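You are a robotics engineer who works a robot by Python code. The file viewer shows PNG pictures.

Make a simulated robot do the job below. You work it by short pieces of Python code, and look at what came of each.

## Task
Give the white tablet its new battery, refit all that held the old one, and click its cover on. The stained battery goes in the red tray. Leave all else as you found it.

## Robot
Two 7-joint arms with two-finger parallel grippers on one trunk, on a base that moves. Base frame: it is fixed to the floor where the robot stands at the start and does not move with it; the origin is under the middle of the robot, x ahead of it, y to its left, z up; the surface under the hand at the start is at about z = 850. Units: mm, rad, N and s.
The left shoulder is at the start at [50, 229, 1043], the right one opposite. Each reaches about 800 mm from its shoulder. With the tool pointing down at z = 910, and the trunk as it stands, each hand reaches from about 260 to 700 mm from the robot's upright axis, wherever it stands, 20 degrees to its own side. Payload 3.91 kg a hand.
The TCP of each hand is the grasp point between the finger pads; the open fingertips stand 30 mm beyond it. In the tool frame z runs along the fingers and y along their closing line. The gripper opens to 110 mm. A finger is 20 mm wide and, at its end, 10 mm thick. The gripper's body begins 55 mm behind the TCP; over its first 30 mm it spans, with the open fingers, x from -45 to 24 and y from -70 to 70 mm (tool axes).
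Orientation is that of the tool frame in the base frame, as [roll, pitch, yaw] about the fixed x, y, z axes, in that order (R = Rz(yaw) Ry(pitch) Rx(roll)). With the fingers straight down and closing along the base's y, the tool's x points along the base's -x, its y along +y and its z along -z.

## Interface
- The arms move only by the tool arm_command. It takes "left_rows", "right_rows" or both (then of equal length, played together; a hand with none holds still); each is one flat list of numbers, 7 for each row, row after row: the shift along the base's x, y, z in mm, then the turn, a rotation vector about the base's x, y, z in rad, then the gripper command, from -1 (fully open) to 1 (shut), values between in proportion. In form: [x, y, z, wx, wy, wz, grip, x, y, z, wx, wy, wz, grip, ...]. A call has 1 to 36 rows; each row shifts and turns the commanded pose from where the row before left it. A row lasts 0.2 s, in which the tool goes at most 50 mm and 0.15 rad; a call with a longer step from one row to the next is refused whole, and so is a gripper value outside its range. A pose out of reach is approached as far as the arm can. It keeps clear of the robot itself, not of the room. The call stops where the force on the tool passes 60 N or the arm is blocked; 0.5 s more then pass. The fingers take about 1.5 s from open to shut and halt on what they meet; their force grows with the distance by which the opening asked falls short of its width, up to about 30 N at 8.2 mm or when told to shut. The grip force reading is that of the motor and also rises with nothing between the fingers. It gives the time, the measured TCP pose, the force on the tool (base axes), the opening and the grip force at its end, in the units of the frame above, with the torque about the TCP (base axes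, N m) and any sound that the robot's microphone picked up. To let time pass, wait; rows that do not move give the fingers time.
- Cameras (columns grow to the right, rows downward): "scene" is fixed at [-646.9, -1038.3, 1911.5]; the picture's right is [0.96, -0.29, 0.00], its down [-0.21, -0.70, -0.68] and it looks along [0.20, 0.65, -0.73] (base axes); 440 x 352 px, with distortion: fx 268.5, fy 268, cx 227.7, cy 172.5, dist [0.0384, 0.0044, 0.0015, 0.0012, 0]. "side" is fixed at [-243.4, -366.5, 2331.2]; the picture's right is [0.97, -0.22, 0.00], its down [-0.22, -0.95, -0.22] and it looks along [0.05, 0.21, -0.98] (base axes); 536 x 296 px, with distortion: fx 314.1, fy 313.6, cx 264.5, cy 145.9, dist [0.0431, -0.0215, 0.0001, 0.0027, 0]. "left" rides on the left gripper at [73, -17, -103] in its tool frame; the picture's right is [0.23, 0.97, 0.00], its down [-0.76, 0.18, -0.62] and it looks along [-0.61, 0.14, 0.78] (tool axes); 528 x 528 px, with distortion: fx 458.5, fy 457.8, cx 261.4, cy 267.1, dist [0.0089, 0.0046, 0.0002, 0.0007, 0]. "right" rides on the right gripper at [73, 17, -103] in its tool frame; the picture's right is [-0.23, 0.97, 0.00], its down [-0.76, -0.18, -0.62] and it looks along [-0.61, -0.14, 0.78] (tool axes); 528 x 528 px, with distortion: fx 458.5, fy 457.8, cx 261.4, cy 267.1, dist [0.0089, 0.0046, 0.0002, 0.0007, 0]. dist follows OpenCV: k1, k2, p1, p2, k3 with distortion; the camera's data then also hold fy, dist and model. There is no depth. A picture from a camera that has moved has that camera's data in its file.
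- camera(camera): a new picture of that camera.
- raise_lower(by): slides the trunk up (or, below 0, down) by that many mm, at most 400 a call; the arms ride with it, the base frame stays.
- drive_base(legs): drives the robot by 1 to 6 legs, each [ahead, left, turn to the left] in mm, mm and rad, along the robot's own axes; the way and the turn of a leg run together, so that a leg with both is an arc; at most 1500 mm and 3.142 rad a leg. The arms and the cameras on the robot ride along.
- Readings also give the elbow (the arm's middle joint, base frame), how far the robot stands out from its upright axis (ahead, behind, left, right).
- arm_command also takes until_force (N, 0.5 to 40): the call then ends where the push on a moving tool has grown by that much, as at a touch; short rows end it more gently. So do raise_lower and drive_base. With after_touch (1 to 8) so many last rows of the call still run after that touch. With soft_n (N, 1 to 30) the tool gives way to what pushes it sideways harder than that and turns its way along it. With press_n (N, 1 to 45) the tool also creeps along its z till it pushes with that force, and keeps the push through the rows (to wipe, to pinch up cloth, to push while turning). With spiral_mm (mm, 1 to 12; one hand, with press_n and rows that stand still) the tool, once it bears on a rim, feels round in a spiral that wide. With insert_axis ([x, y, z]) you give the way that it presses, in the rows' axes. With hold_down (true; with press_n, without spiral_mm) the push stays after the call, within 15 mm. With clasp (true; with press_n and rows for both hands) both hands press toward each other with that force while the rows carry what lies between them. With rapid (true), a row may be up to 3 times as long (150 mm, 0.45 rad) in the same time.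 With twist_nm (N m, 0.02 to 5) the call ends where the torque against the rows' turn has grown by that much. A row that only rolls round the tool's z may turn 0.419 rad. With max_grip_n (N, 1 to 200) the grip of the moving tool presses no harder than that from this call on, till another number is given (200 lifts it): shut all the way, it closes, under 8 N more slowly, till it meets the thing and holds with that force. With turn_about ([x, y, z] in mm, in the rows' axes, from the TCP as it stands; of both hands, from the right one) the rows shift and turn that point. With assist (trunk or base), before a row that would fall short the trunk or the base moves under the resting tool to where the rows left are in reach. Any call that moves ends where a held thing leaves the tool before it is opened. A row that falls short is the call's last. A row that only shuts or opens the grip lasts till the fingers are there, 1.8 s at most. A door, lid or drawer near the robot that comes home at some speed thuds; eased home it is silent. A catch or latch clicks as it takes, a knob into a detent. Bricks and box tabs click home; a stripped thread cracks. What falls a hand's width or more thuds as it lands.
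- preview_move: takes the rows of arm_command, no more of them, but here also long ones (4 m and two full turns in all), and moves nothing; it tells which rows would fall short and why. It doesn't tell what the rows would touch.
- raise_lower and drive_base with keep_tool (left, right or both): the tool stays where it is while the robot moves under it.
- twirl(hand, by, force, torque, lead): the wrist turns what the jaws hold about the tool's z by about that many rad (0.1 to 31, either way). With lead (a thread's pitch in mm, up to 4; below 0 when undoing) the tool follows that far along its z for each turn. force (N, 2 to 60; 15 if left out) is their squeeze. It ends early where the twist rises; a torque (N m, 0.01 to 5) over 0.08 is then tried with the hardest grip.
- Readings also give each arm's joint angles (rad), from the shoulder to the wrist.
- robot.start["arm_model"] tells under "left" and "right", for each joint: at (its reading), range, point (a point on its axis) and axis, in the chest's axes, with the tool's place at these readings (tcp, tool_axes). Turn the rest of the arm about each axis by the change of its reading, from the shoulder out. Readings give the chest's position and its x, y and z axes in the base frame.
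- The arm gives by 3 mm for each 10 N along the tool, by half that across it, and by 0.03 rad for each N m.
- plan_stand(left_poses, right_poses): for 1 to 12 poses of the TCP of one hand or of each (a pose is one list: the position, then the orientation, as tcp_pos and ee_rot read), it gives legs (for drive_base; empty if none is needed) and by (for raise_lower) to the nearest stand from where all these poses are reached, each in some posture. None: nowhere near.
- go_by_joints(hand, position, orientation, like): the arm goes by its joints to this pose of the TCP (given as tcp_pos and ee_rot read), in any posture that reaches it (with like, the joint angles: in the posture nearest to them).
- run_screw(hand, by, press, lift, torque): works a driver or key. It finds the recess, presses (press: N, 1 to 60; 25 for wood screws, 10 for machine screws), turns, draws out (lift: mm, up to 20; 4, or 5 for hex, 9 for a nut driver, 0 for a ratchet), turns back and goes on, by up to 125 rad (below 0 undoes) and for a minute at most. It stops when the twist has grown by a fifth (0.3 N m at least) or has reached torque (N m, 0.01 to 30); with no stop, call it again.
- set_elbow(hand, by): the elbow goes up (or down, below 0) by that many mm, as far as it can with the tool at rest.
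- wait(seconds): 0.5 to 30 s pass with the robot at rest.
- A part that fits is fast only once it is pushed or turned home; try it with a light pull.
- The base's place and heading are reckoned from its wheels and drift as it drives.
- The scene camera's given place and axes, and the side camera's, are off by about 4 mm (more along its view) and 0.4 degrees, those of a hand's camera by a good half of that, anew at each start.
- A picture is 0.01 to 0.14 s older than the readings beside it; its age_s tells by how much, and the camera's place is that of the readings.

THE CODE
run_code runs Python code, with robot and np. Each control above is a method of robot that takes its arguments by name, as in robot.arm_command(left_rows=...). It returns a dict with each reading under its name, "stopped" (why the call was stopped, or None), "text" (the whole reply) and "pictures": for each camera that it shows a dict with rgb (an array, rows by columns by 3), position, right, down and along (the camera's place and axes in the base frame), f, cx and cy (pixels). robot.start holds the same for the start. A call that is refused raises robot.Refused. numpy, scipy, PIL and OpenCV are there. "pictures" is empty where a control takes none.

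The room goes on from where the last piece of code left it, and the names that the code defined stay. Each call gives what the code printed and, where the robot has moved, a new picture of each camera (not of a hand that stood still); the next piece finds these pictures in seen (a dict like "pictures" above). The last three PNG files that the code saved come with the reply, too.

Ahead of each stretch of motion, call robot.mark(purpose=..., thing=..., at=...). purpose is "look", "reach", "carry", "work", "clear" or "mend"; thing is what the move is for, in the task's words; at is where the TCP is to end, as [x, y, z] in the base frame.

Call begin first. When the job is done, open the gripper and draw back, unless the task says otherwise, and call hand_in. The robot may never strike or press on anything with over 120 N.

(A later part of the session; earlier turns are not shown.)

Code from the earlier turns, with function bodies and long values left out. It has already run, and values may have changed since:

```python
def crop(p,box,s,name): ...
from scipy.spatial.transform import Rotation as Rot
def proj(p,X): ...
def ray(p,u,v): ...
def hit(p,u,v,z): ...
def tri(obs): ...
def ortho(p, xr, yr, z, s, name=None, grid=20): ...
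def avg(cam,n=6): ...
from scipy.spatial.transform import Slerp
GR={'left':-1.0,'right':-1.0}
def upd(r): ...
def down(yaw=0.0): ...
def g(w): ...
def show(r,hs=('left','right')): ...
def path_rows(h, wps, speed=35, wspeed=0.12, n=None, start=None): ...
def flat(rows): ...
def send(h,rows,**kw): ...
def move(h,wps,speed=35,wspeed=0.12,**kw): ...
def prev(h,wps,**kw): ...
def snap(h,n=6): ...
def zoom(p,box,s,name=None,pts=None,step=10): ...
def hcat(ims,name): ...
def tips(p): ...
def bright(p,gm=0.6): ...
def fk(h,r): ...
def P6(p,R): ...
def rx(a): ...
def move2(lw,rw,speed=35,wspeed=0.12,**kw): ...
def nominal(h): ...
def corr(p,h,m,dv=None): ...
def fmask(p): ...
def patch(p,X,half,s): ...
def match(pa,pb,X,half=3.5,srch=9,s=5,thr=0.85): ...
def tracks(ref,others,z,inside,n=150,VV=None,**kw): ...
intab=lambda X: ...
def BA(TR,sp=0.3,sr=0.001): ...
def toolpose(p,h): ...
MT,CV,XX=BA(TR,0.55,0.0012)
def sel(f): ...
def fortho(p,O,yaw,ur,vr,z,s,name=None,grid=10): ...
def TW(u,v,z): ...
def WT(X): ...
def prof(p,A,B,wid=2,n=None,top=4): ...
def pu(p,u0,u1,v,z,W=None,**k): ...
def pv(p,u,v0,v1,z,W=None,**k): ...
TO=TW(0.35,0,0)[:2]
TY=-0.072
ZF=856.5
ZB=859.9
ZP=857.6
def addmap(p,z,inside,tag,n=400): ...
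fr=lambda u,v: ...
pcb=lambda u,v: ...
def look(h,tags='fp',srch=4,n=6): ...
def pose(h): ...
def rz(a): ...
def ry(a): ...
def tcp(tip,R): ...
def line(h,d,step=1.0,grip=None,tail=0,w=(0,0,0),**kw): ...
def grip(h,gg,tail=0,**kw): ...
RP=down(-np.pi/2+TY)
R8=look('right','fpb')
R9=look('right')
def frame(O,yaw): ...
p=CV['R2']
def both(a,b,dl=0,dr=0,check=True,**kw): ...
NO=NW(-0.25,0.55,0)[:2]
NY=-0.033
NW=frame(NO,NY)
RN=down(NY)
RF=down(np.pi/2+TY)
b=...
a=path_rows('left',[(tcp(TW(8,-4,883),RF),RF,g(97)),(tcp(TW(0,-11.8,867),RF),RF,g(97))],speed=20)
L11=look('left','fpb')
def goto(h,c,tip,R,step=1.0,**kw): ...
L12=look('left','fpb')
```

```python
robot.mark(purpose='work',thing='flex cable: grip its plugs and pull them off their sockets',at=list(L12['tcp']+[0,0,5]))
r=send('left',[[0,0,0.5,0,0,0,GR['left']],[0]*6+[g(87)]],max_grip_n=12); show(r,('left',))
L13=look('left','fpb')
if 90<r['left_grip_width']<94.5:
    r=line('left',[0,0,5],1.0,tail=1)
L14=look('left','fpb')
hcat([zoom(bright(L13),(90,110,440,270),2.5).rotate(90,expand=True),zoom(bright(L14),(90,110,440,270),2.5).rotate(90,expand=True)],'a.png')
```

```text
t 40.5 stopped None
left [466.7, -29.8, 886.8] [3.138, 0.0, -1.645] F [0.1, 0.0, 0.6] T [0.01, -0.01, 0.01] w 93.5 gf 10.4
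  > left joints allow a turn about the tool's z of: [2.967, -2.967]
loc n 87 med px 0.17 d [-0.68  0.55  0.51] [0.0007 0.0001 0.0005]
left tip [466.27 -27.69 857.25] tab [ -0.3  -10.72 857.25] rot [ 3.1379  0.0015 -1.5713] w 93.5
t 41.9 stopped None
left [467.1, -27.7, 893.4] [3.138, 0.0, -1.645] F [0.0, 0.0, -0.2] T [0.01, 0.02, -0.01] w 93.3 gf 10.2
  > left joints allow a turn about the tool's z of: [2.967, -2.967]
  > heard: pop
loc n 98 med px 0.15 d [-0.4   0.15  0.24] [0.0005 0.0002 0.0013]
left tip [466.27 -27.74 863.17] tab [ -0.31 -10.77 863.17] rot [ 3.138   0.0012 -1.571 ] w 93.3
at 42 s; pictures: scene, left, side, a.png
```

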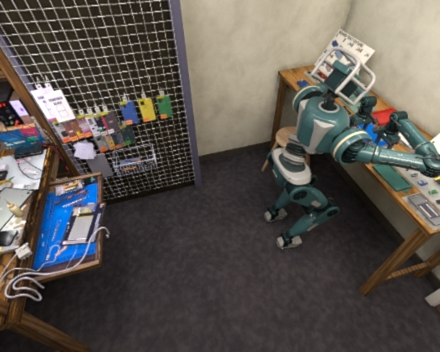

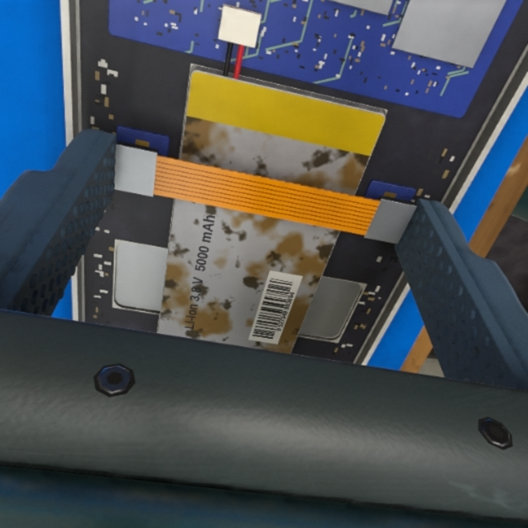

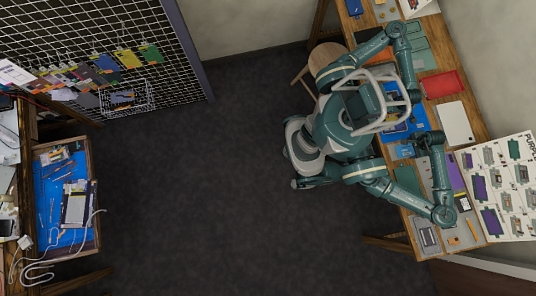

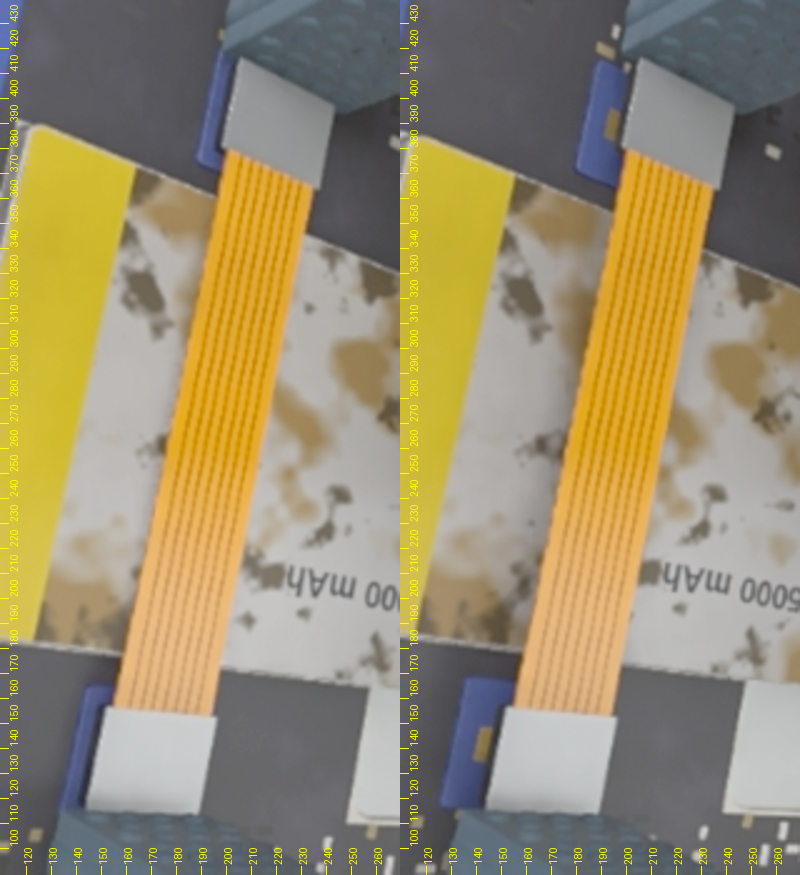

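```python
FL_SET=np.array([587,-25,858.]); RFS=down(0.5)
robot.mark(purpose='carry',thing='flex cable, to the mat',at=list(tcp(FL_SET-[0,0,6],RFS)))
t0=L14['tip']
r=move('left',[(tcp(t0+[3,0,10],RF),RF),(tcp(t0+[24,0,17],RF),down(1.35)),(tcp(FL_SET+[-14,0,17],RFS),down(0.55)),(tcp(FL_SET,RFS),RFS)],speed=18,wspeed=0.125)
L15=look('left','fpb')
r=line('left',[0,0,-9],1.0,until_force=2.0)
L16=look('left','fpb')
```

```text
t 44.7 stopped None
left [587.7, -25.5, 886.1] [3.14, 0.001, -2.638] F [-0.2, 0.4, -0.1] T [0.01, 0.02, -0.02] w 93.3 gf 10.2
  > left joints allow a turn about the tool's z of: [1.571, -4.363]
no loc 3
left tip [587.78 -25.66 855.94] tab [120.74   0.04 855.94] rot [ 3.1413  0.0004 -2.5659] w 93.3
t 46.8 stopped stopped in row 8 (left hand): the force on the tool changed by as much as was asked; the commanded pose now lies on the row's line, as far along as the tool got
left [587.0, -27.0, 882.4] [3.14, 0.001, -2.636] F [-0.4, -0.4, 0.0] T [0.0, 0.04, 0.02] w 93.3 gf 10.4
  > left joints allow a turn about the tool's z of: [1.571, -4.363]
  > stopped in row 8 (left hand): the force on the tool changed by as much as was asked; the commanded pose now lies on the row's line, as far along as the tool got
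no loc 3
left tip [587.45 -26.86 851.8 ] tab [120.5   -1.17 851.8 ] rot [ 3.1407  0.0012 -2.5642] w 93.3
at 47 s; pictures: scene, left, side
```

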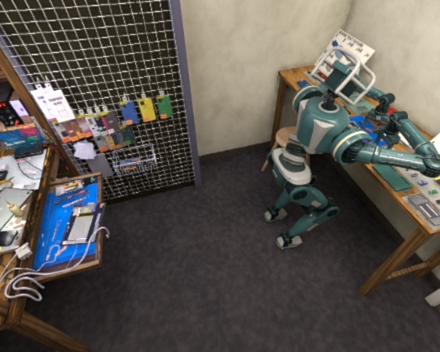

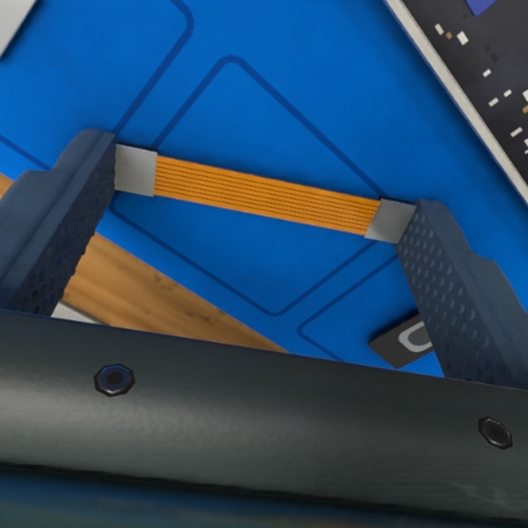

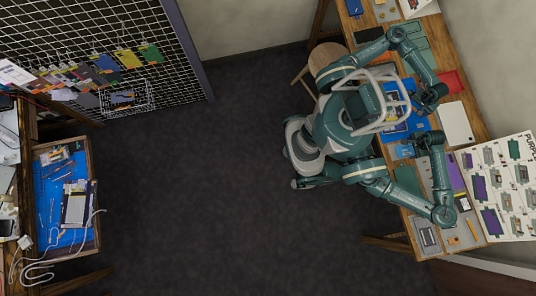

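```python
robot.mark(purpose='clear',thing='flex cable, left on the mat',at=list(L16['tcp']))
r=grip('left',g(101))
L17=look('left')
robot.mark(purpose='reach',thing='stained battery',at=list(tcp(TW(0,36,854),RF)))
t0=L17['tip']
r=move('left',[(tcp(t0+[0,0,12],RFS),RFS),(tcp(t0+[-16,6,26],RFS),down(0.6),g(96)),(tcp(TW(10,33,877),RF),RF,g(66)),(tcp(TW(0,36,866),RF),RF,g(66))],speed=18,wspeed=0.125)
L18=look('left','fpb')
hcat([zoom(bright(L16),(90,110,440,270),2.5).rotate(90,expand=True),zoom(bright(L17),(90,110,440,270),2.5).rotate(90,expand=True)],'a.png')
fortho(bright(L18,.7),TO,TY,(-68,68),(-30,115),856.5,7,'b.png')
```

```text
t 47.4 stopped None
left [587.5, -27.0, 882.4] [3.14, 0.0, -2.642] F [0.7, -0.5, 0.7] T [-0.02, 0.01, -0.03] w 100.9 gf 0.1
  > left joints allow a turn about the tool's z of: [1.571, -4.363]
no loc 3
left tip [587.67 -26.26 852.04] tab [120.67  -0.56 852.04] rot [ 3.1406 -0.0001 -2.5699] w 100.9
t 50.2 stopped None
left [470.0, 19.0, 895.7] [-3.14, 0.003, -1.639] F [0.3, -0.1, -0.7] T [-0.01, 0.0, -0.02] w 67.4 gf 0.1
  > left joints allow a turn about the tool's z of: [2.967, -2.967]
loc n 83 med px 0.19 d [-0.21  0.45  0.65] [-0.0001  0.0004 -0.0012]
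left tip [469.77  19.13 866.16] tab [ -0.19  36.23 866.16] rot [-3.1403  0.0025 -1.5693] w 67.4
at 50 s; pictures: scene, left, side, a.png, b.png
```

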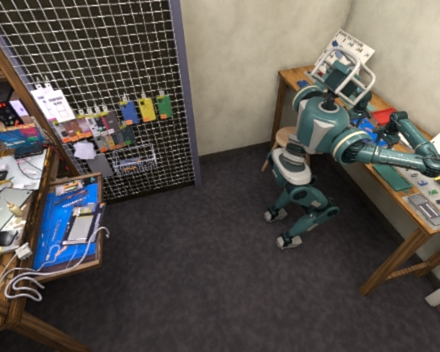

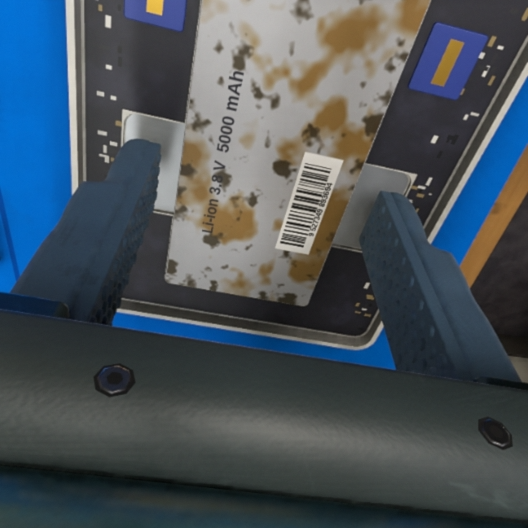

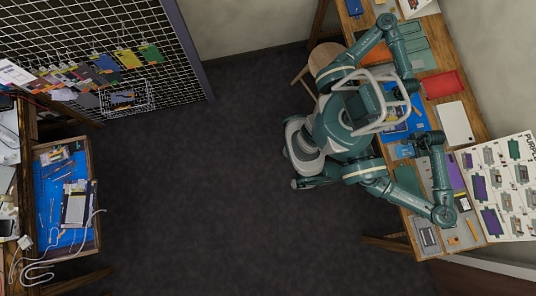

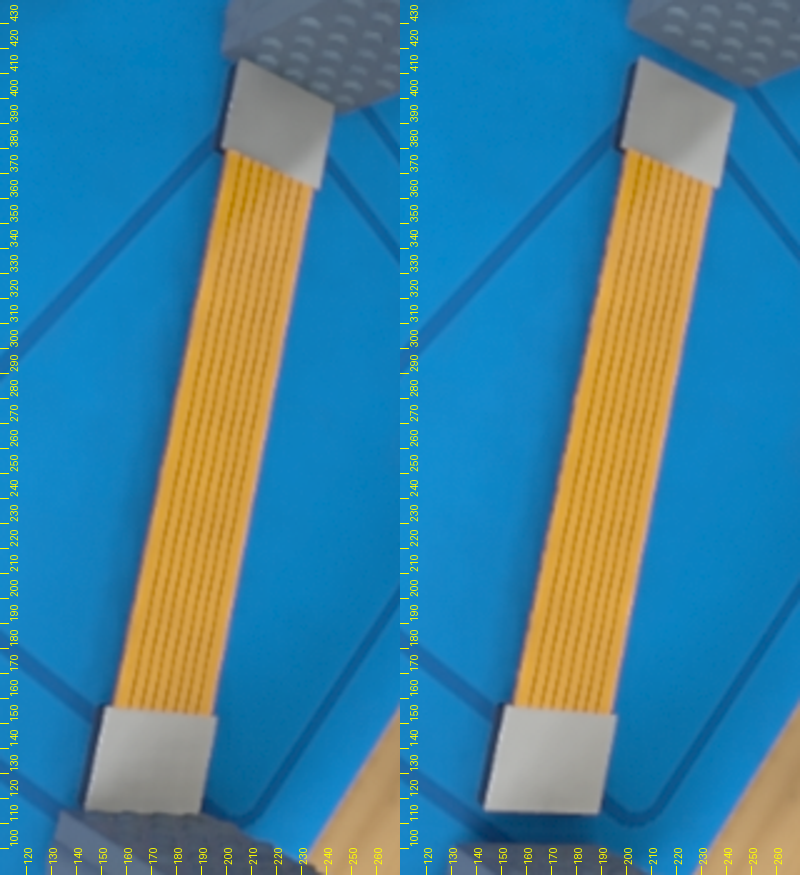

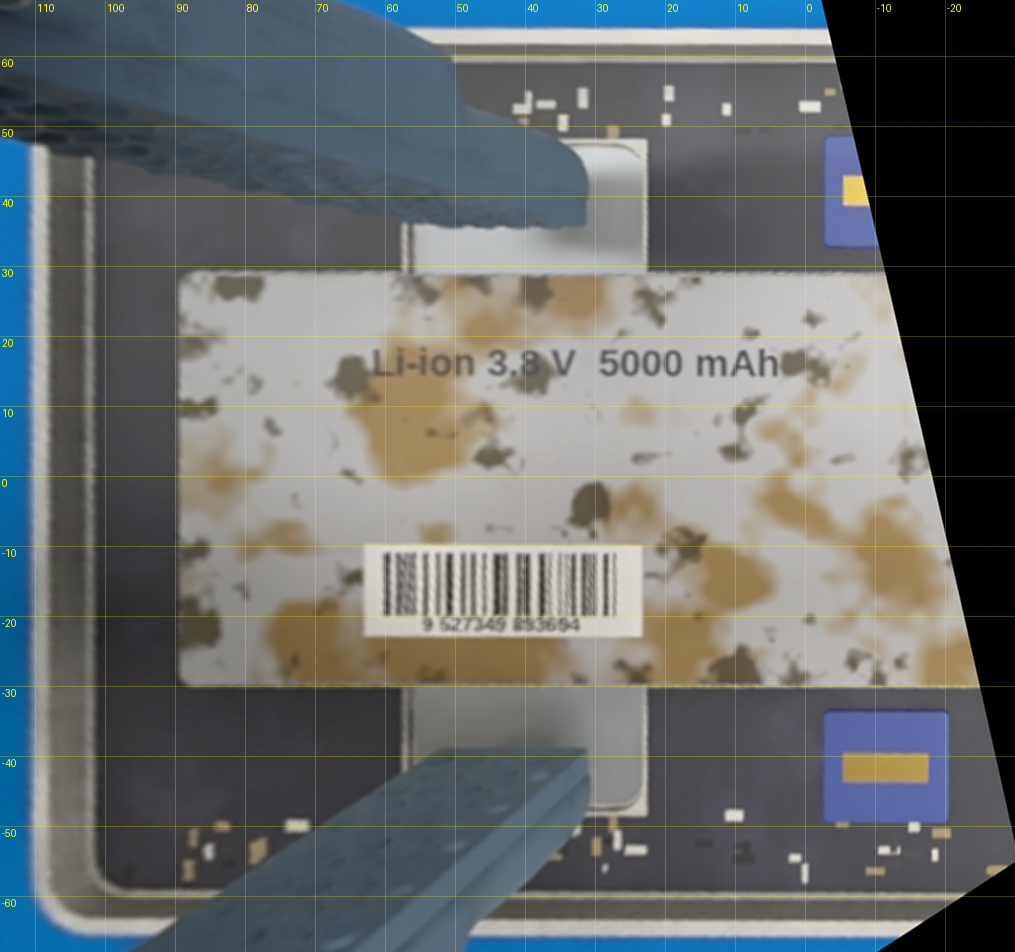

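```python
print(addmap(L18,ZF,lambda u,v:50<abs(u)<56 and 0<v<92,'f'),addmap(L18,ZP,lambda u,v:37<abs(u)<45 and -19<v<-4,'s'))
r=goto('left',L18,TW(0,35.3,852.5),L18['R'],1.2,until_force=2.0)
L19=look('left','fpb')
```

```text
6 4
t 53.3 stopped stopped in row 12 (left hand): the force on the tool changed by as much as was asked; the commanded pose now lies on the row's line, as far along as the tool got
left [471.4, 16.4, 884.0] [3.141, 0.005, -1.641] F [-0.2, 0.2, 0.2] T [-0.02, 0.01, 0.02] w 67.4 gf 0.0
  > left joints allow a turn about the tool's z of: [2.967, -2.967]
  > stopped in row 12 (left hand): the force on the tool changed by as much as was asked; the commanded pose now lies on the row's line, as far along as the tool got
loc n 83 med px 0.20 d [-0.64  0.82  0.46] [-0.0003  0.0005 -0.0014]
left tip [470.2   17.39 854.31] tab [  0.36  34.53 854.31] rot [-3.1415  0.0036 -1.571 ] w 67.4
at 53 s; pictures: scene, left, side
```

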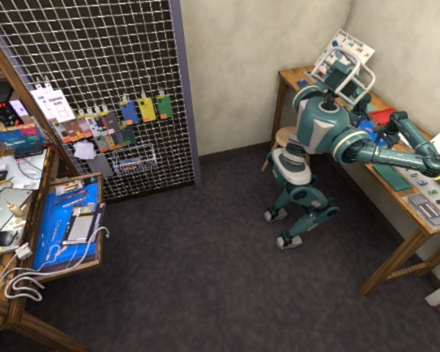

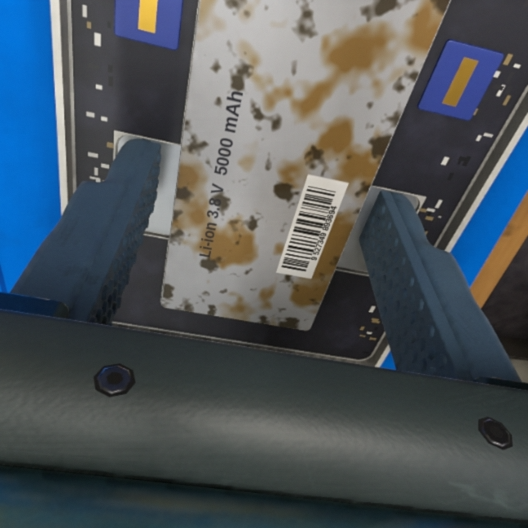

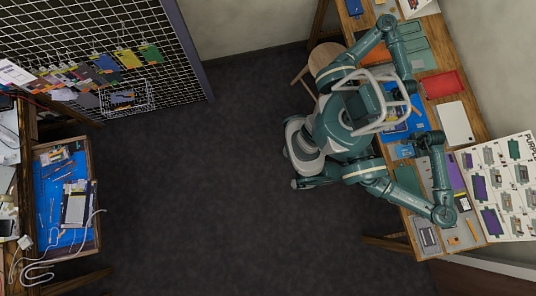

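```python
robot.mark(purpose='work',thing='stained battery: grip it and lift it out of its bay',at=list(L19['tcp']+[0,0,5]))
r=send('left',[[-0.3,0,0.5,0,0,0,GR['left']],[0]*6+[1]],max_grip_n=28); show(r,('left',))
L20=look('left','fps')
r=line('left',[0,0,4.5],0.9,tail=2)
L21=look('left','fps')
hcat([zoom(bright(L20),(50,0,528,380),1.3,step=50),zoom(bright(L21),(50,0,528,380),1.3,step=50)],'a.png')
```

```text
t 54.4 stopped None
left [471.4, 17.8, 885.2] [3.141, 0.005, -1.641] F [-0.7, -0.8, -0.4] T [0.01, 0.01, -0.01] w 57.3 gf 29.8
  > left joints allow a turn about the tool's z of: [2.967, -2.967]
loc n 9 med px 0.28 d [-1.12  0.28 -0.53] [ 0.      0.     -0.0011]
left tip [469.67  18.08 854.44] tab [ -0.21  35.18 854.44] rot [ 3.1413  0.0048 -1.5706] w 57.3
t 56.0 stopped None
left [469.8, 18.3, 887.7] [3.141, 0.006, -1.644] F [-0.6, 0.1, -2.3] T [0.09, 0.02, 0.01] w 57.3 gf 30.0
  > left joints allow a turn about the tool's z of: [2.967, -2.967]
loc n 9 med px 0.38 d [ 0.01  0.05 -3.32] [ 0.0003 -0.0001  0.0001]
left tip [469.67  18.04 854.71] tab [ -0.21  35.14 854.71] rot [ 3.1405  0.0069 -1.5706] w 57.3
at 56 s; pictures: scene, left, side, a.png
```

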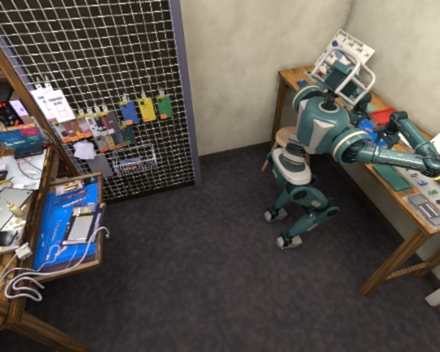

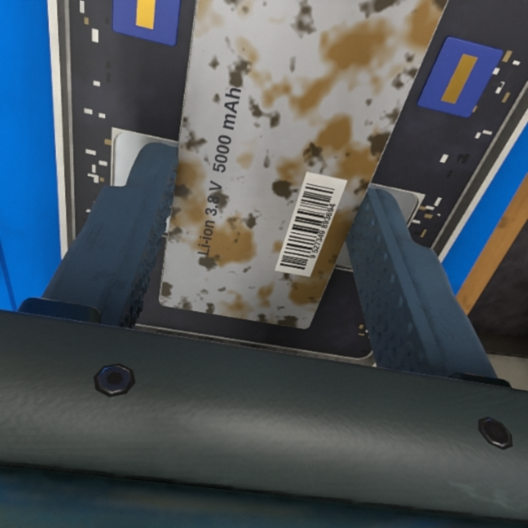

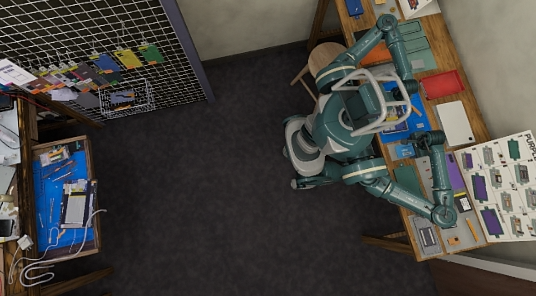

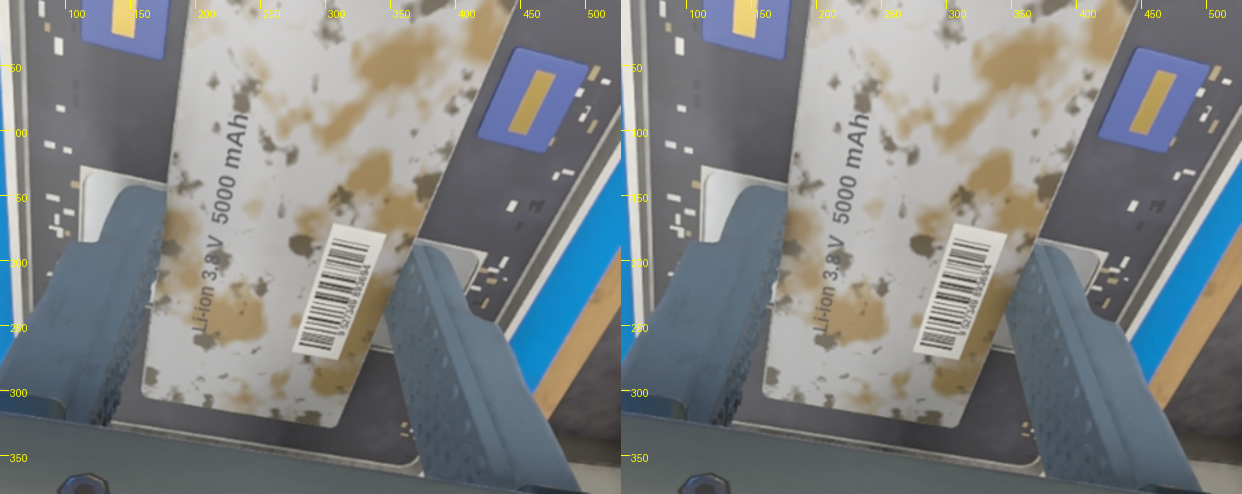

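```python
RH=rz(TY)*rx(0.9)*down(-np.pi/2); print(RH.apply([0,0,1]),RH.apply([1,0,0]))
def tcpc(X,R,loc): return np.array(X,float)-R.apply(loc)
Hc=lambda z,v=-33: tcpc(TW(0,v,z),RH,[-10,0,30])
p0,_=pose('right')
Rm=Slerp([0,1],Rot.concatenate([RN,RH]))
wps=[(p0+[-4,8,12],Rm(0.2)),(Hc(892,-85),Rm(0.9),g(72)),(Hc(872,-38),RH),(Hc(862),RH)]
b=path_rows('right',wps,speed=20,wspeed=0.13)
a=[[0,0,-1.4,0,0,0,1]]*3
print(np.round(both(a,b,check='only')))
print(robot.preview_move(right_rows=flat(b))['text'])
p,R=pose('right'); 
for x in b:
    p=p+x[:3];R=Rot.from_rotvec(x[3:6])*R
    Q=p+R.apply([[x_,y,z] for x_ in(-45,24) for y in(-70,70) for z in(-55,)]+[[x_,y,30] for x_ in(-10,10) for y in(-46,46)])
    print(np.round(Q[Q[:,2].argmin()]),np.round(p+R.apply([73,17,-103])-L21['position']))
```

```text
[ 0.05635082  0.7812974  -0.62160997] [0.04471726 0.61999945 0.78332691]
rows 18 least gap between hands 54
[93. 90. 89. 89. 86. 85. 85. 86. 87. 89. 90. 90. 87. 83. 71. 61. 58. 54.]
every row is in reach
[ 490. -263.  884.] [ -69. -143.   36.]
[ 484. -260.  885.] [ -64. -140.   42.]
[ 476. -256.  887.] [ -59. -136.   50.]
[ 469. -249.  889.] [ -52. -132.   57.]
[ 461. -237.  887.] [ -47. -124.   60.]
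[ 454. -223.  885.] [ -41. -117.   62.]
[ 447. -210.  884.] [ -36. -111.   63.]
[ 440. -196.  883.] [ -31. -106.   64.]
[ 434. -181.  883.] [ -26. -102.   65.]
[ 429. -166.  883.] [-22. -98.  65.]
[ 424. -151.  884.] [-18. -95.  64.]
[ 420. -136.  885.] [-15. -93.  63.]
[ 417. -120.  886.] [-13. -91.  61.]
[ 415. -104.  887.] [-11. -87.  58.]
[416. -83. 881.] [ -8. -74.  49.]
[418. -62. 875.] [ -5. -61.  40.]
[419. -50. 868.] [ -4. -52.  32.]
[419. -47. 862.] [ -4. -49.  26.]
at 56 s; pictures: scene, side
```

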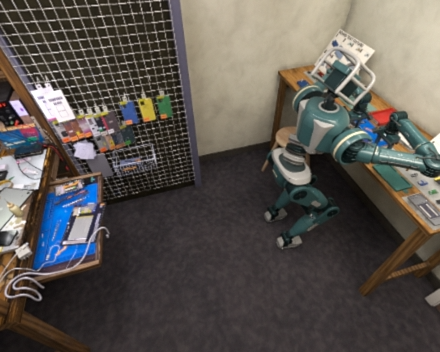

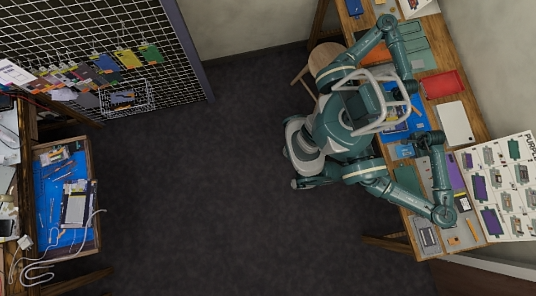

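```python
RH=rz(TY)*rx(0.97)*down(-np.pi/2); Rm=Slerp([0,1],Rot.concatenate([RN,RH]))
wps=[(p0+[-4,8,12],Rm(0.2)),(Hc(890,-88),Rm(0.92),g(72)),(Hc(872,-44),RH),(Hc(862,-39),RH)]
b=path_rows('right',wps,speed=20,wspeed=0.13)
t=robot.preview_move(right_rows=flat(b))['text']; print(t)
assert 'every row' in t
robot.mark(purpose='reach',thing='white tablet, to hold it down while the stained battery is pulled',at=list(Hc(856.5,-39)))
r=both([[0,0,-1.3,0,0,0,1]]*3,b)
R11=look('right','fpsb'); L22=look('left','fps')
print(WT(R11['tcp']+R11['R'].apply([-10,0,30])))
```

```text
every row is in reach
rows 18 least gap between hands 67
t 60.1 stopped None
left [469.1, 17.2, 886.1] [3.14, 0.002, -1.643] F [0.3, -1.1, -1.8] T [0.1, -0.02, -0.05] w 57.3 gf 29.7
right [462.4, -74.5, 887.6] [-3.133, -0.969, 1.493] F [0.3, 0.1, 0.8] T [-0.03, -0.02, 0.0] w 70.2 gf 0.0
  > left joints allow a turn about the tool's z of: [2.967, -2.967]
  > right joints allow a turn about the tool's z of: [3.142, -4.189]
loc n 81 med px 0.21 d [ 0.12 -0.25 -0.1 ] [-0.0004 -0.0009 -0.0003]
right tip [464.17 -49.36 871.07] tab [ -0.85 -32.48 871.07] rot [-3.134  -0.9685  1.5657] w 70.2
loc n 8 med px 0.26 d [ 0.22  0.43 -0.63] [ 0.    -0.     0.001]
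left tip [469.67  18.06 854.4 ] tab [ -0.21  35.16 854.4 ] rot [ 3.1409  0.0028 -1.5704] w 57.3
[ -0.87641995 -38.14265912 862.82566621]
at 60 s; pictures: scene, right, left, side
```

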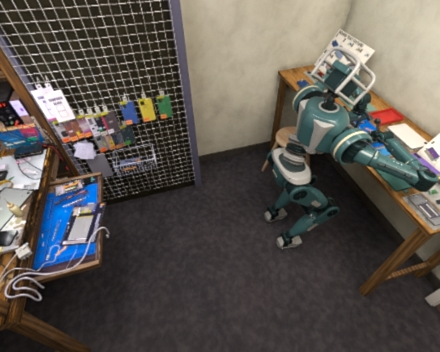

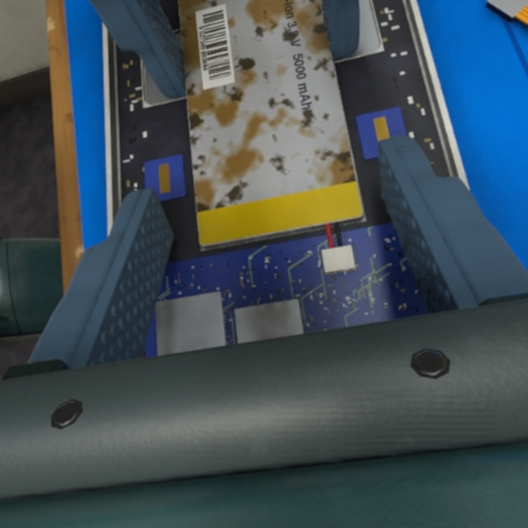

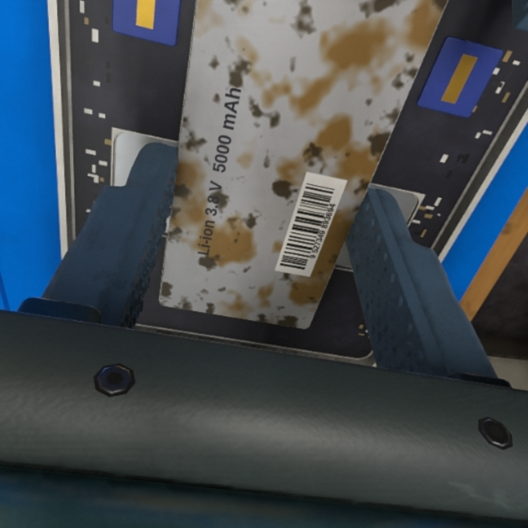

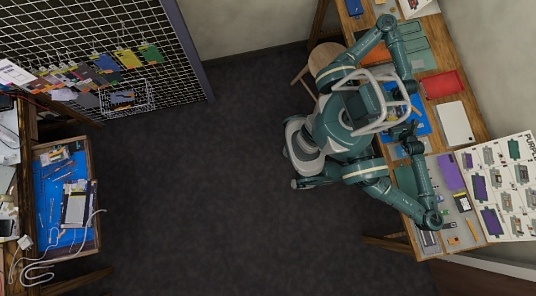

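```python
robot.mark(purpose='work',thing='white tablet held down; stained battery pulled out of its bay',at=list(Hc(856.5,-39)))
gg=GR['right']
r=send('right',[[0.1,0,-1.1,0,0,0,gg]]*9+[[0,0,-1.1,0,0,0,gg]]*2,until_force=2.5,after_touch=2); show(r)
if r['right_wrist_force'][2]>4:
    r=line('left',[0,0,6],0.9,tail=2); show(r,('right',))
R12=look('right','fps'); L23=look('left','fps')
hcat([zoom(bright(R12,.8),(80,0,480,360),1.6,step=50),zoom(bright(L23),(50,0,528,380),1.3,step=50)],'a.png')
```

```text
t 63.1 stopped None
left [469.1, 17.2, 886.1] [3.14, 0.002, -1.643] F [0.9, -0.5, 0.1] T [0.01, -0.05, -0.02] w 57.3 gf 30.0
right [462.1, -74.8, 881.0] [3.14, -0.975, 1.499] F [-0.7, 0.4, 4.2] T [0.1, 0.05, -0.01] w 70.2 gf 0.0
  > right joints allow a turn about the tool's z of: [3.142, -4.189]
  > a touch in row 9; it went on from row 10
t 64.9 stopped None
left [469.2, 16.9, 890.6] [3.14, 0.004, -1.643] F [0.1, -0.6, -1.4] T [0.02, 0.02, -0.01] w 57.3 gf 29.9
  > left joints allow a turn about the tool's z of: [2.967, -2.967]
  > heard: pop
t 64.9 stopped None
right [462.0, -74.7, 880.9] [-3.141, -0.977, 1.501] F [0.2, 0.1, 4.5] T [0.08, 0.01, 0.01] w 70.2 gf 0.1
  > left joints allow a turn about the tool's z of: [2.967, -2.967]
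  > heard: pop
loc n 25 med px 0.25 d [-0.28  0.49 -0.29] [-0.0006 -0.0006 -0.0018]
right tip [463.88 -49.18 863.95] tab [ -1.14 -32.33 863.95] rot [ 3.14   -0.9765  1.5732] w 70.2
loc n 10 med px 0.34 d [0.13 0.71 0.34] [0.     0.     0.0016]
left tip [469.61  18.01 860.56] tab [ -0.26  35.1  860.56] rot [ 3.1411  0.0037 -1.5699] w 57.3
at 65 s; pictures: scene, right, left, side, a.png
```

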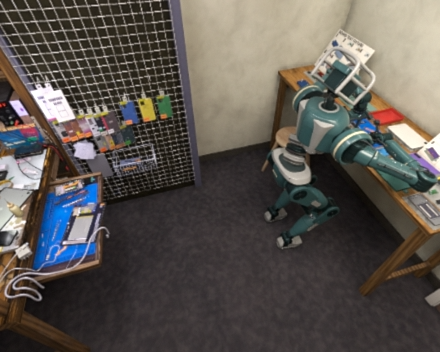

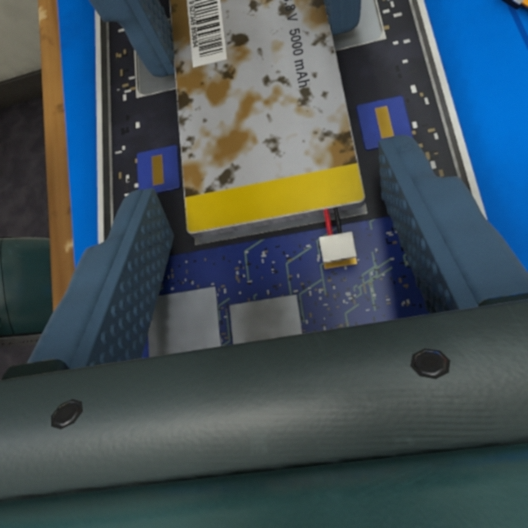

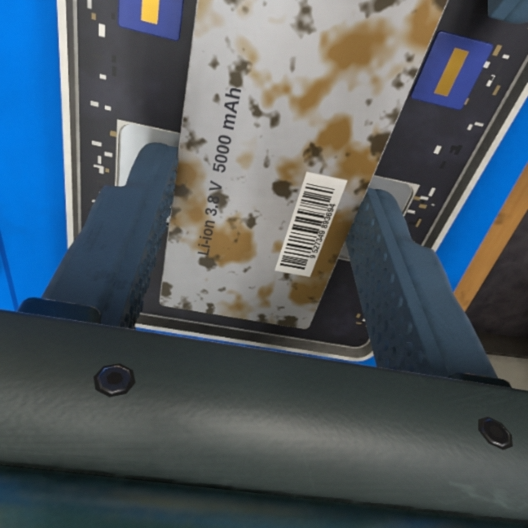

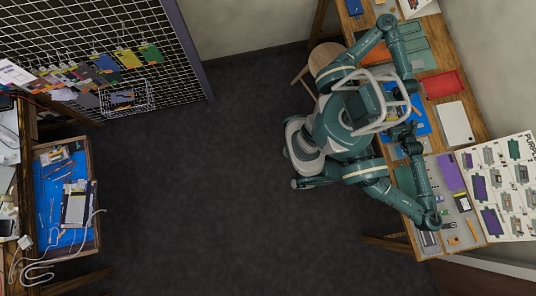

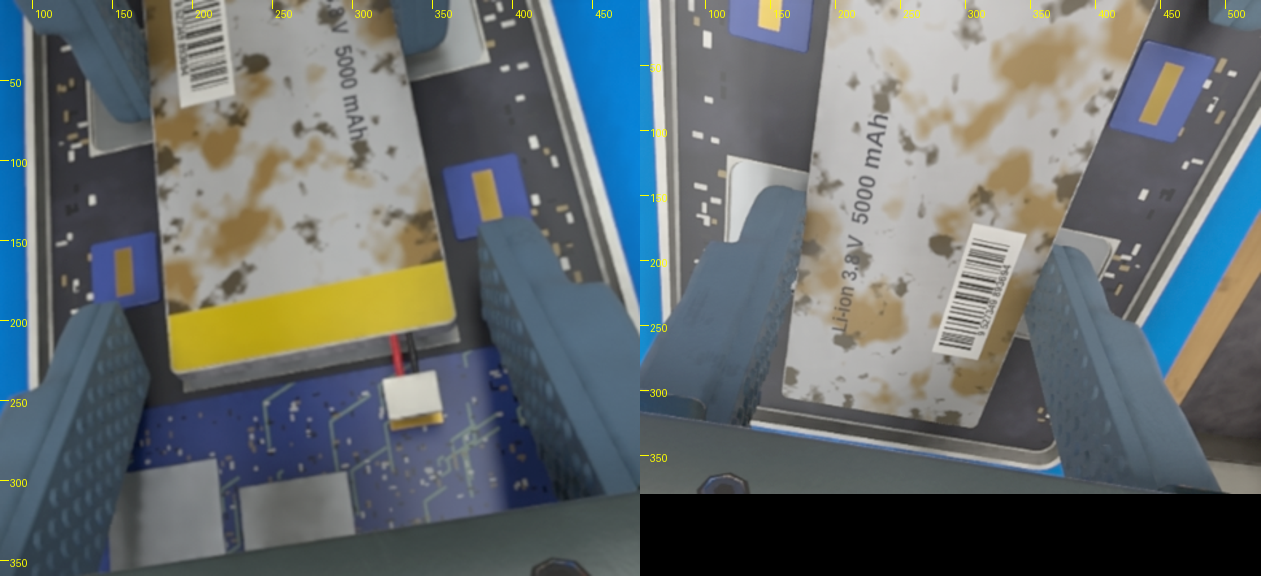

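```python
RT=down(0.0); l0=L23['tip']
a=path_rows('left',[(tcp(l0+[0,6,14],RF),RF),(tcp(l0+[25,22,42],RF),down(1.42)),(tcp([700,62,908],RT),down(0.1)),(tcp([766,62,897],RT),RT)],speed=24,wspeed=0.13)
b=path_rows('right',[(Hc(864,-46),RH),(Hc(886,-96),Rm(0.92)),(tcp(NW(-18,8,892),RN),Rm(0.15),g(70)),(tcp(NW(-15,0,876),RN),RN)],speed=20,wspeed=0.13)
t=robot.preview_move(left_rows=flat(a))['text']+robot.preview_move(right_rows=flat(b))['text']; print(t)
assert t.count('every row')==2
robot.mark(purpose='carry',thing='stained battery, to the red tray (right hand goes to the new battery)',at=[766,62,885])
r=both(a,b,dl=3)
L24=look('left',''); R13=look('right','')
ortho(L24,(660,880),(-100,160),876,4.5,'a.png',10)
p=R13
for u in(-55,-30,0,50): print(u,pv(p,u,24,34,867,W=NW,top=2),pv(p,u,-34,-24,867,W=NW,top=2))
for v in(-20,20): print(v,pu(p,-70,-60,v,867,W=NW,top=2),pu(p,45,70,v,867,W=NW,top=2))
```

```text
every row is in reachevery row is in reach
rows 21 least gap between hands 68
t 69.6 stopped None
left [766.7, 60.9, 926.7] [3.139, -0.002, -3.141] F [0.0, 0.5, -0.4] T [0.0, -0.05, -0.02] w 57.3 gf 29.7
right [483.5, -214.6, 904.5] [3.141, 0.01, 3.107] F [-0.4, 0.1, 0.3] T [0.01, -0.02, -0.01] w 70.2 gf 0.0
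  > left joints allow a turn about the tool's z of: [0.349, -5.585]
  > right joints allow a turn about the tool's z of: [4.712, -1.222]
no loc 0
left tip [766.48  60.66 896.11] tab [292.77  99.   896.11] rot [ 3.1387 -0.0019 -3.0686] w 57.3
no loc 0
right tip [ 484.5  -215.36  874.08] tab [  31.37 -196.59  874.08] rot [-3.1412  0.01   -3.1042] w 70.2
-55 [(29.0, -206), (33.14, 24)] [(-30.33, 98), (-28.62, 102)]
-30 [(29.08, -182), (31.94, 30)] [(-29.63, 103), (-28.72, 76)]
0 [(29.03, -81), (30.73, 10)] [(-28.82, 93)]
50 [(29.1, -78), (33.14, 15)] [(-31.59, -32), (-28.87, 138)]
-20 [(-65.33, -13), (-63.62, 141)] [(52.83, 96), (64.63, -127)]
20 [(-63.37, 309)] [(52.72, 98), (64.59, -130)]
at 70 s; pictures: scene, right, left, side, a.png
```

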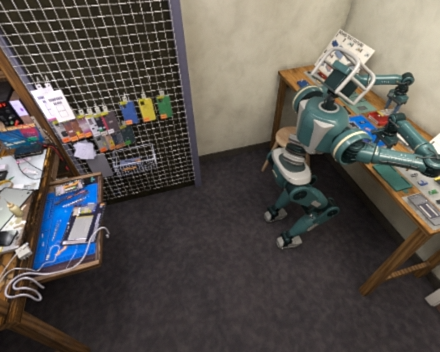

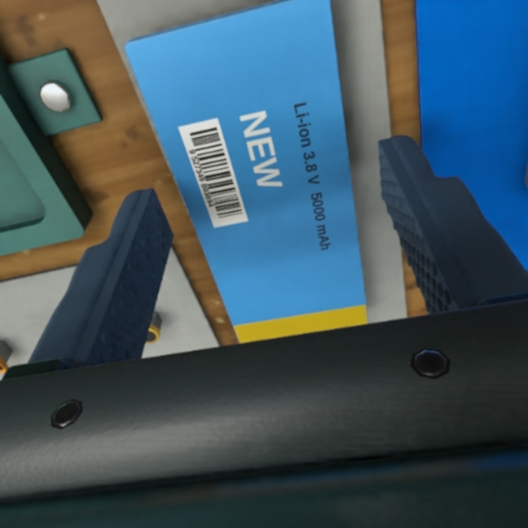

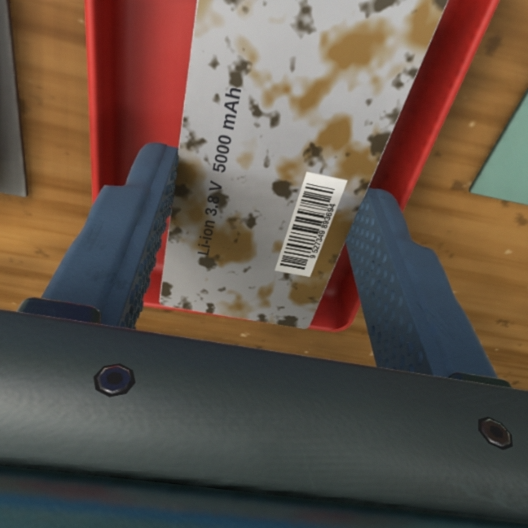

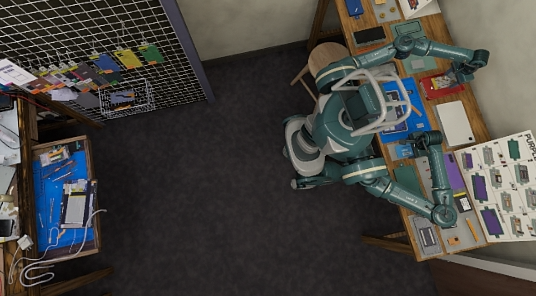

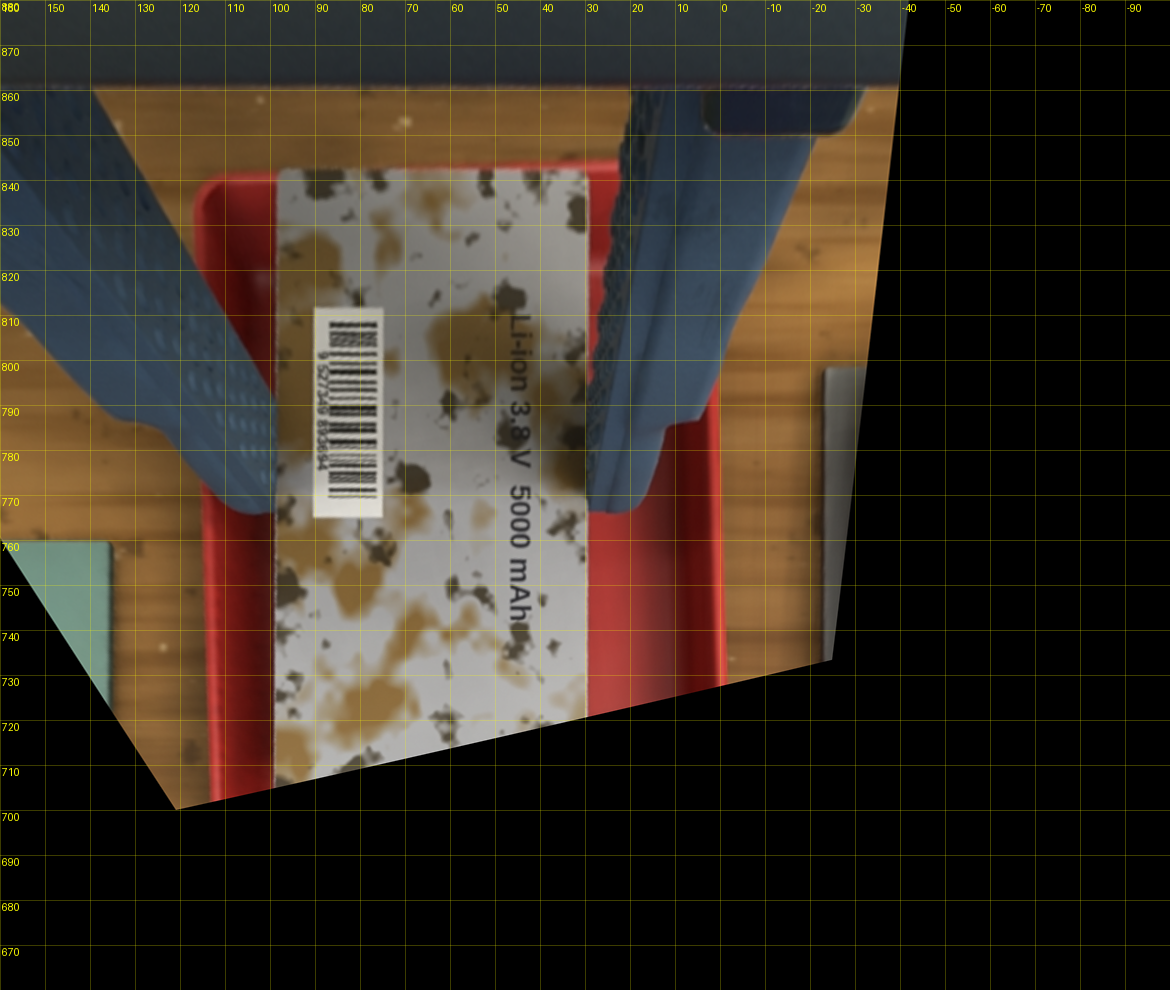

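```python
def WN(X): return rz(-NY).apply(np.array(X)-[NO[0],NO[1],0])
def innew(u,v):
    a=WN(TW(u,v,0)); return -45<a[0]<22 and abs(a[1])<24
print(addmap(CV['R2'],867,innew,'n'))
R13=look('right','n')
RT=down(0.025)
a=path_rows('left',[(tcp([770,58,860],RT),RT)],speed=10)
b=path_rows('right',[(tcp(NW(-15,0,863.6),RN),RN)],n=len(a))
t=robot.preview_move(left_rows=flat(a))['text']; print(t); assert 'every row' in t
r=both(a,b)
r=line('left',[0,0,-10],1.1,until_force=2.0)
L25=look('left',''); R14=look('right','n'); print(WN(R14['tip']),(rz(-NY)*R14['R']).as_euler('xyz'))
```

```text
26
loc n 23 med px 0.09 d [-0.99 -0.12 -0.03] [-0.      0.      0.0004]
right tip [ 483.5  -215.49  874.05] tab [  30.39 -196.79  874.05] rot [-3.1412  0.01   -3.1038] w 70.2
every row is in reach
rows 6 least gap between hands 252
t 71.2 stopped None
left [769.6, 58.6, 890.6] [3.141, 0.002, -3.12] F [-0.6, 0.3, -0.6] T [-0.01, -0.01, 0.0] w 57.3 gf 29.8
right [481.0, -218.5, 893.0] [3.14, 0.0, 3.105] F [0.3, -0.5, 0.3] T [0.01, 0.0, 0.0] w 70.2 gf 0.1
  > left joints allow a turn about the tool's z of: [0.349, -5.411]
  > right joints allow a turn about the tool's z of: [4.712, -1.222]
t 73.8 stopped stopped in row 10 (left hand): the force on the tool changed by as much as was asked; the commanded pose now lies on the row's line, as far along as the tool got
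left [770.6, 58.4, 883.8] [3.141, 0.002, -3.12] F [0.7, 0.3, 0.3] T [0.02, 0.03, 0.02] w 57.3 gf 29.6
  > left joints allow a turn about the tool's z of: [0.349, -5.585]
  > stopped in row 10 (left hand): the force on the tool changed by as much as was asked; the commanded pose now lies on the row's line, as far along as the tool got
no loc 0
left tip [770.46  58.55 853.63] tab [296.89  97.19 853.63] rot [-3.1416  0.0015 -3.0487] w 57.3
loc n 23 med px 0.10 d [-0.1   0.68  0.29] [-0.0001  0.      0.0007]
right tip [ 481.65 -217.64  863.34] tab [  28.7  -199.07  863.34] rot [ 3.1397  0.0003 -3.1056] w 70.2
[-15.60196992  -0.71294808 863.34494026] [3.13971543 0.00026318 3.13855662]
at 74 s; pictures: scene, right, left, side
```

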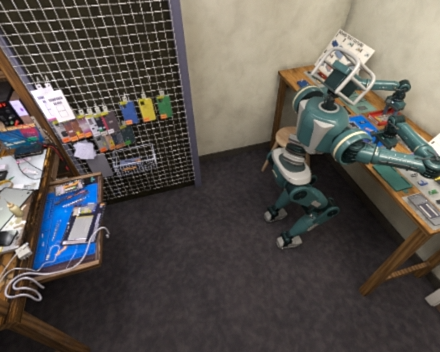

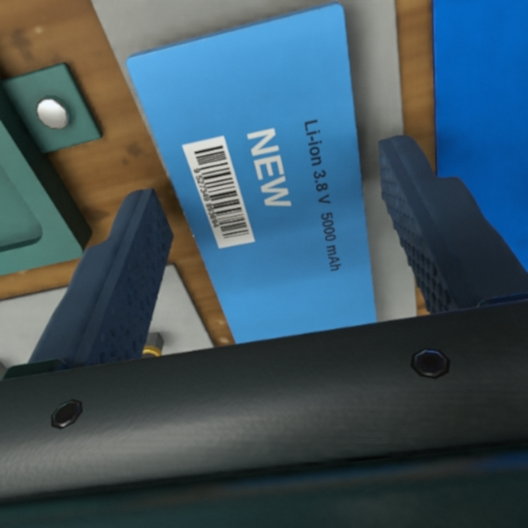

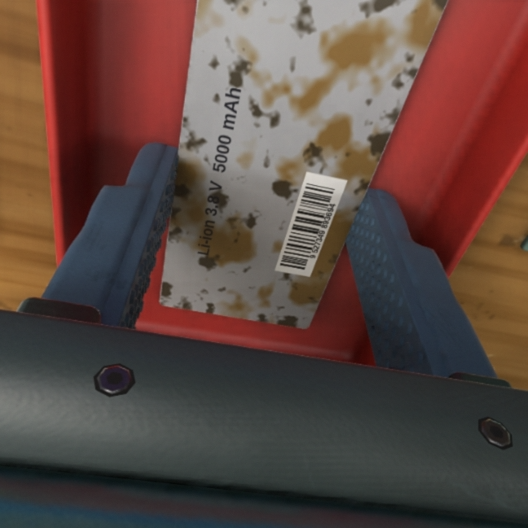

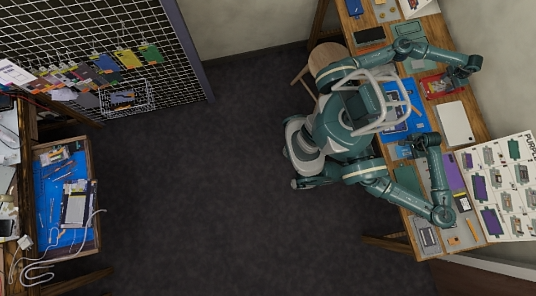

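```python
robot.mark(purpose='clear',thing='stained battery, left in the red tray (right hand grips the new battery)',at=list(L25['tcp']))
r=both([[0]*6+[g(65)]],[[0]*6+[1]],max_grip_n=28)
R15=look('right','n'); relN=WN(R15['tip']); relR=rz(-NY)*R15['R']; print(relN,relR.as_euler('xyz'))
# battery frame in the tablet: its +x (plug end) goes to tablet -v, centre at v=22
RB=rz(TY-np.pi/2)*relR
def btip(dz): return TW(0,22,0)+rz(TY-np.pi/2).apply([relN[0],relN[1],0])+[0,0,ZB+relN[2]-867+dz]
print(WT(btip(0)))
t0=R15['tip']; l0=L25['tip']; Rm=Slerp([0,1],Rot.concatenate([R15['R'],RB]))
b=path_rows('right',[(tcp(t0+[0,2,12],RN),R15['R']),(tcp(t0+[0,28,26],RN),Rm(0.1)),(tcp(btip(26)+[0,-16,0],RB),Rm(0.97)),(tcp(btip(10),RB),RB)],speed=22,wspeed=0.12)
a=path_rows('left',[(tcp(l0+[-2,0,36],RT),RT),(tcp(l0+[-20,-16,60],RT),RT,g(70)),(tcp([685,-35,920],RT),down(0.1),g(101))],speed=20)
assert 56<r['right_grip_width']<59
robot.mark(purpose='carry',thing='new battery, to the bay of the white tablet',at=list(tcp(btip(0),RB)))
r=both(a,b)
R16=look('right','fps'); L26=look('left','')
fortho(bright(R16,.8),TO,TY,(-68,68),(-50,115),R16['tip'][2]+867-relN[2],6.5,'a.png')
ortho(L26,(630,850),(-190,80),866,4.5,'b.png',10)
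```

```text
rows 1 least gap between hands 254
t 74.8 stopped None
left [770.6, 58.4, 883.8] [3.141, 0.002, -3.12] F [-0.8, -0.4, 0.7] T [-0.01, 0.0, 0.0] w 65.2 gf 0.2
right [480.8, -218.4, 893.1] [3.138, 0.0, 3.105] F [0.1, -0.4, -0.2] T [0.01, -0.01, -0.02] w 57.5 gf 29.8
  > left joints allow a turn about the tool's z of: [0.349, -5.585]
  > right joints allow a turn about the tool's z of: [4.712, -1.222]
loc n 18 med px 0.10 d [-0.08  1.28  0.1 ] [ 0.  0. -0.]
right tip [ 481.68 -217.    863.21] tab [  28.68 -198.43  863.21] rot [ 3.1386  0.0003 -3.1064] w 57.5
[-15.58993565  -0.07544864 863.20606774] [3.13858001 0.0003229  3.13782459]
[ -0.07544864  37.58993565 856.10606774]
rows 17 least gap between hands 76
t 78.7 stopped None
left [684.7, -34.9, 950.5] [-3.135, 0.0, -3.042] F [0.4, -1.0, 0.6] T [0.0, 0.02, 0.01] w 99.1 gf 0.0
right [469.4, 20.2, 894.8] [3.136, -0.005, 1.495] F [0.7, 0.4, -0.6] T [0.01, -0.01, -0.02] w 57.5 gf 29.3
  > left joints allow a turn about the tool's z of: [0.873, -5.061]
  > right joints allow a turn about the tool's z of: [3.316, -3.142]
loc n 17 med px 0.10 d [-0.7  -1.29 -0.77] [-0.0001 -0.     -0.0016]
right tip [469.19  18.2  864.48] tab [ -0.69  35.27 864.48] rot [ 3.136  -0.0046  1.5648] w 57.5
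no loc 0
left tip [684.85 -34.71 919.62] tab [218.21  -1.99 919.62] rot [-3.1355 -0.0004 -2.9695] w 99.1
at 79 s; pictures: scene, right, left, side, a.png, b.png
```

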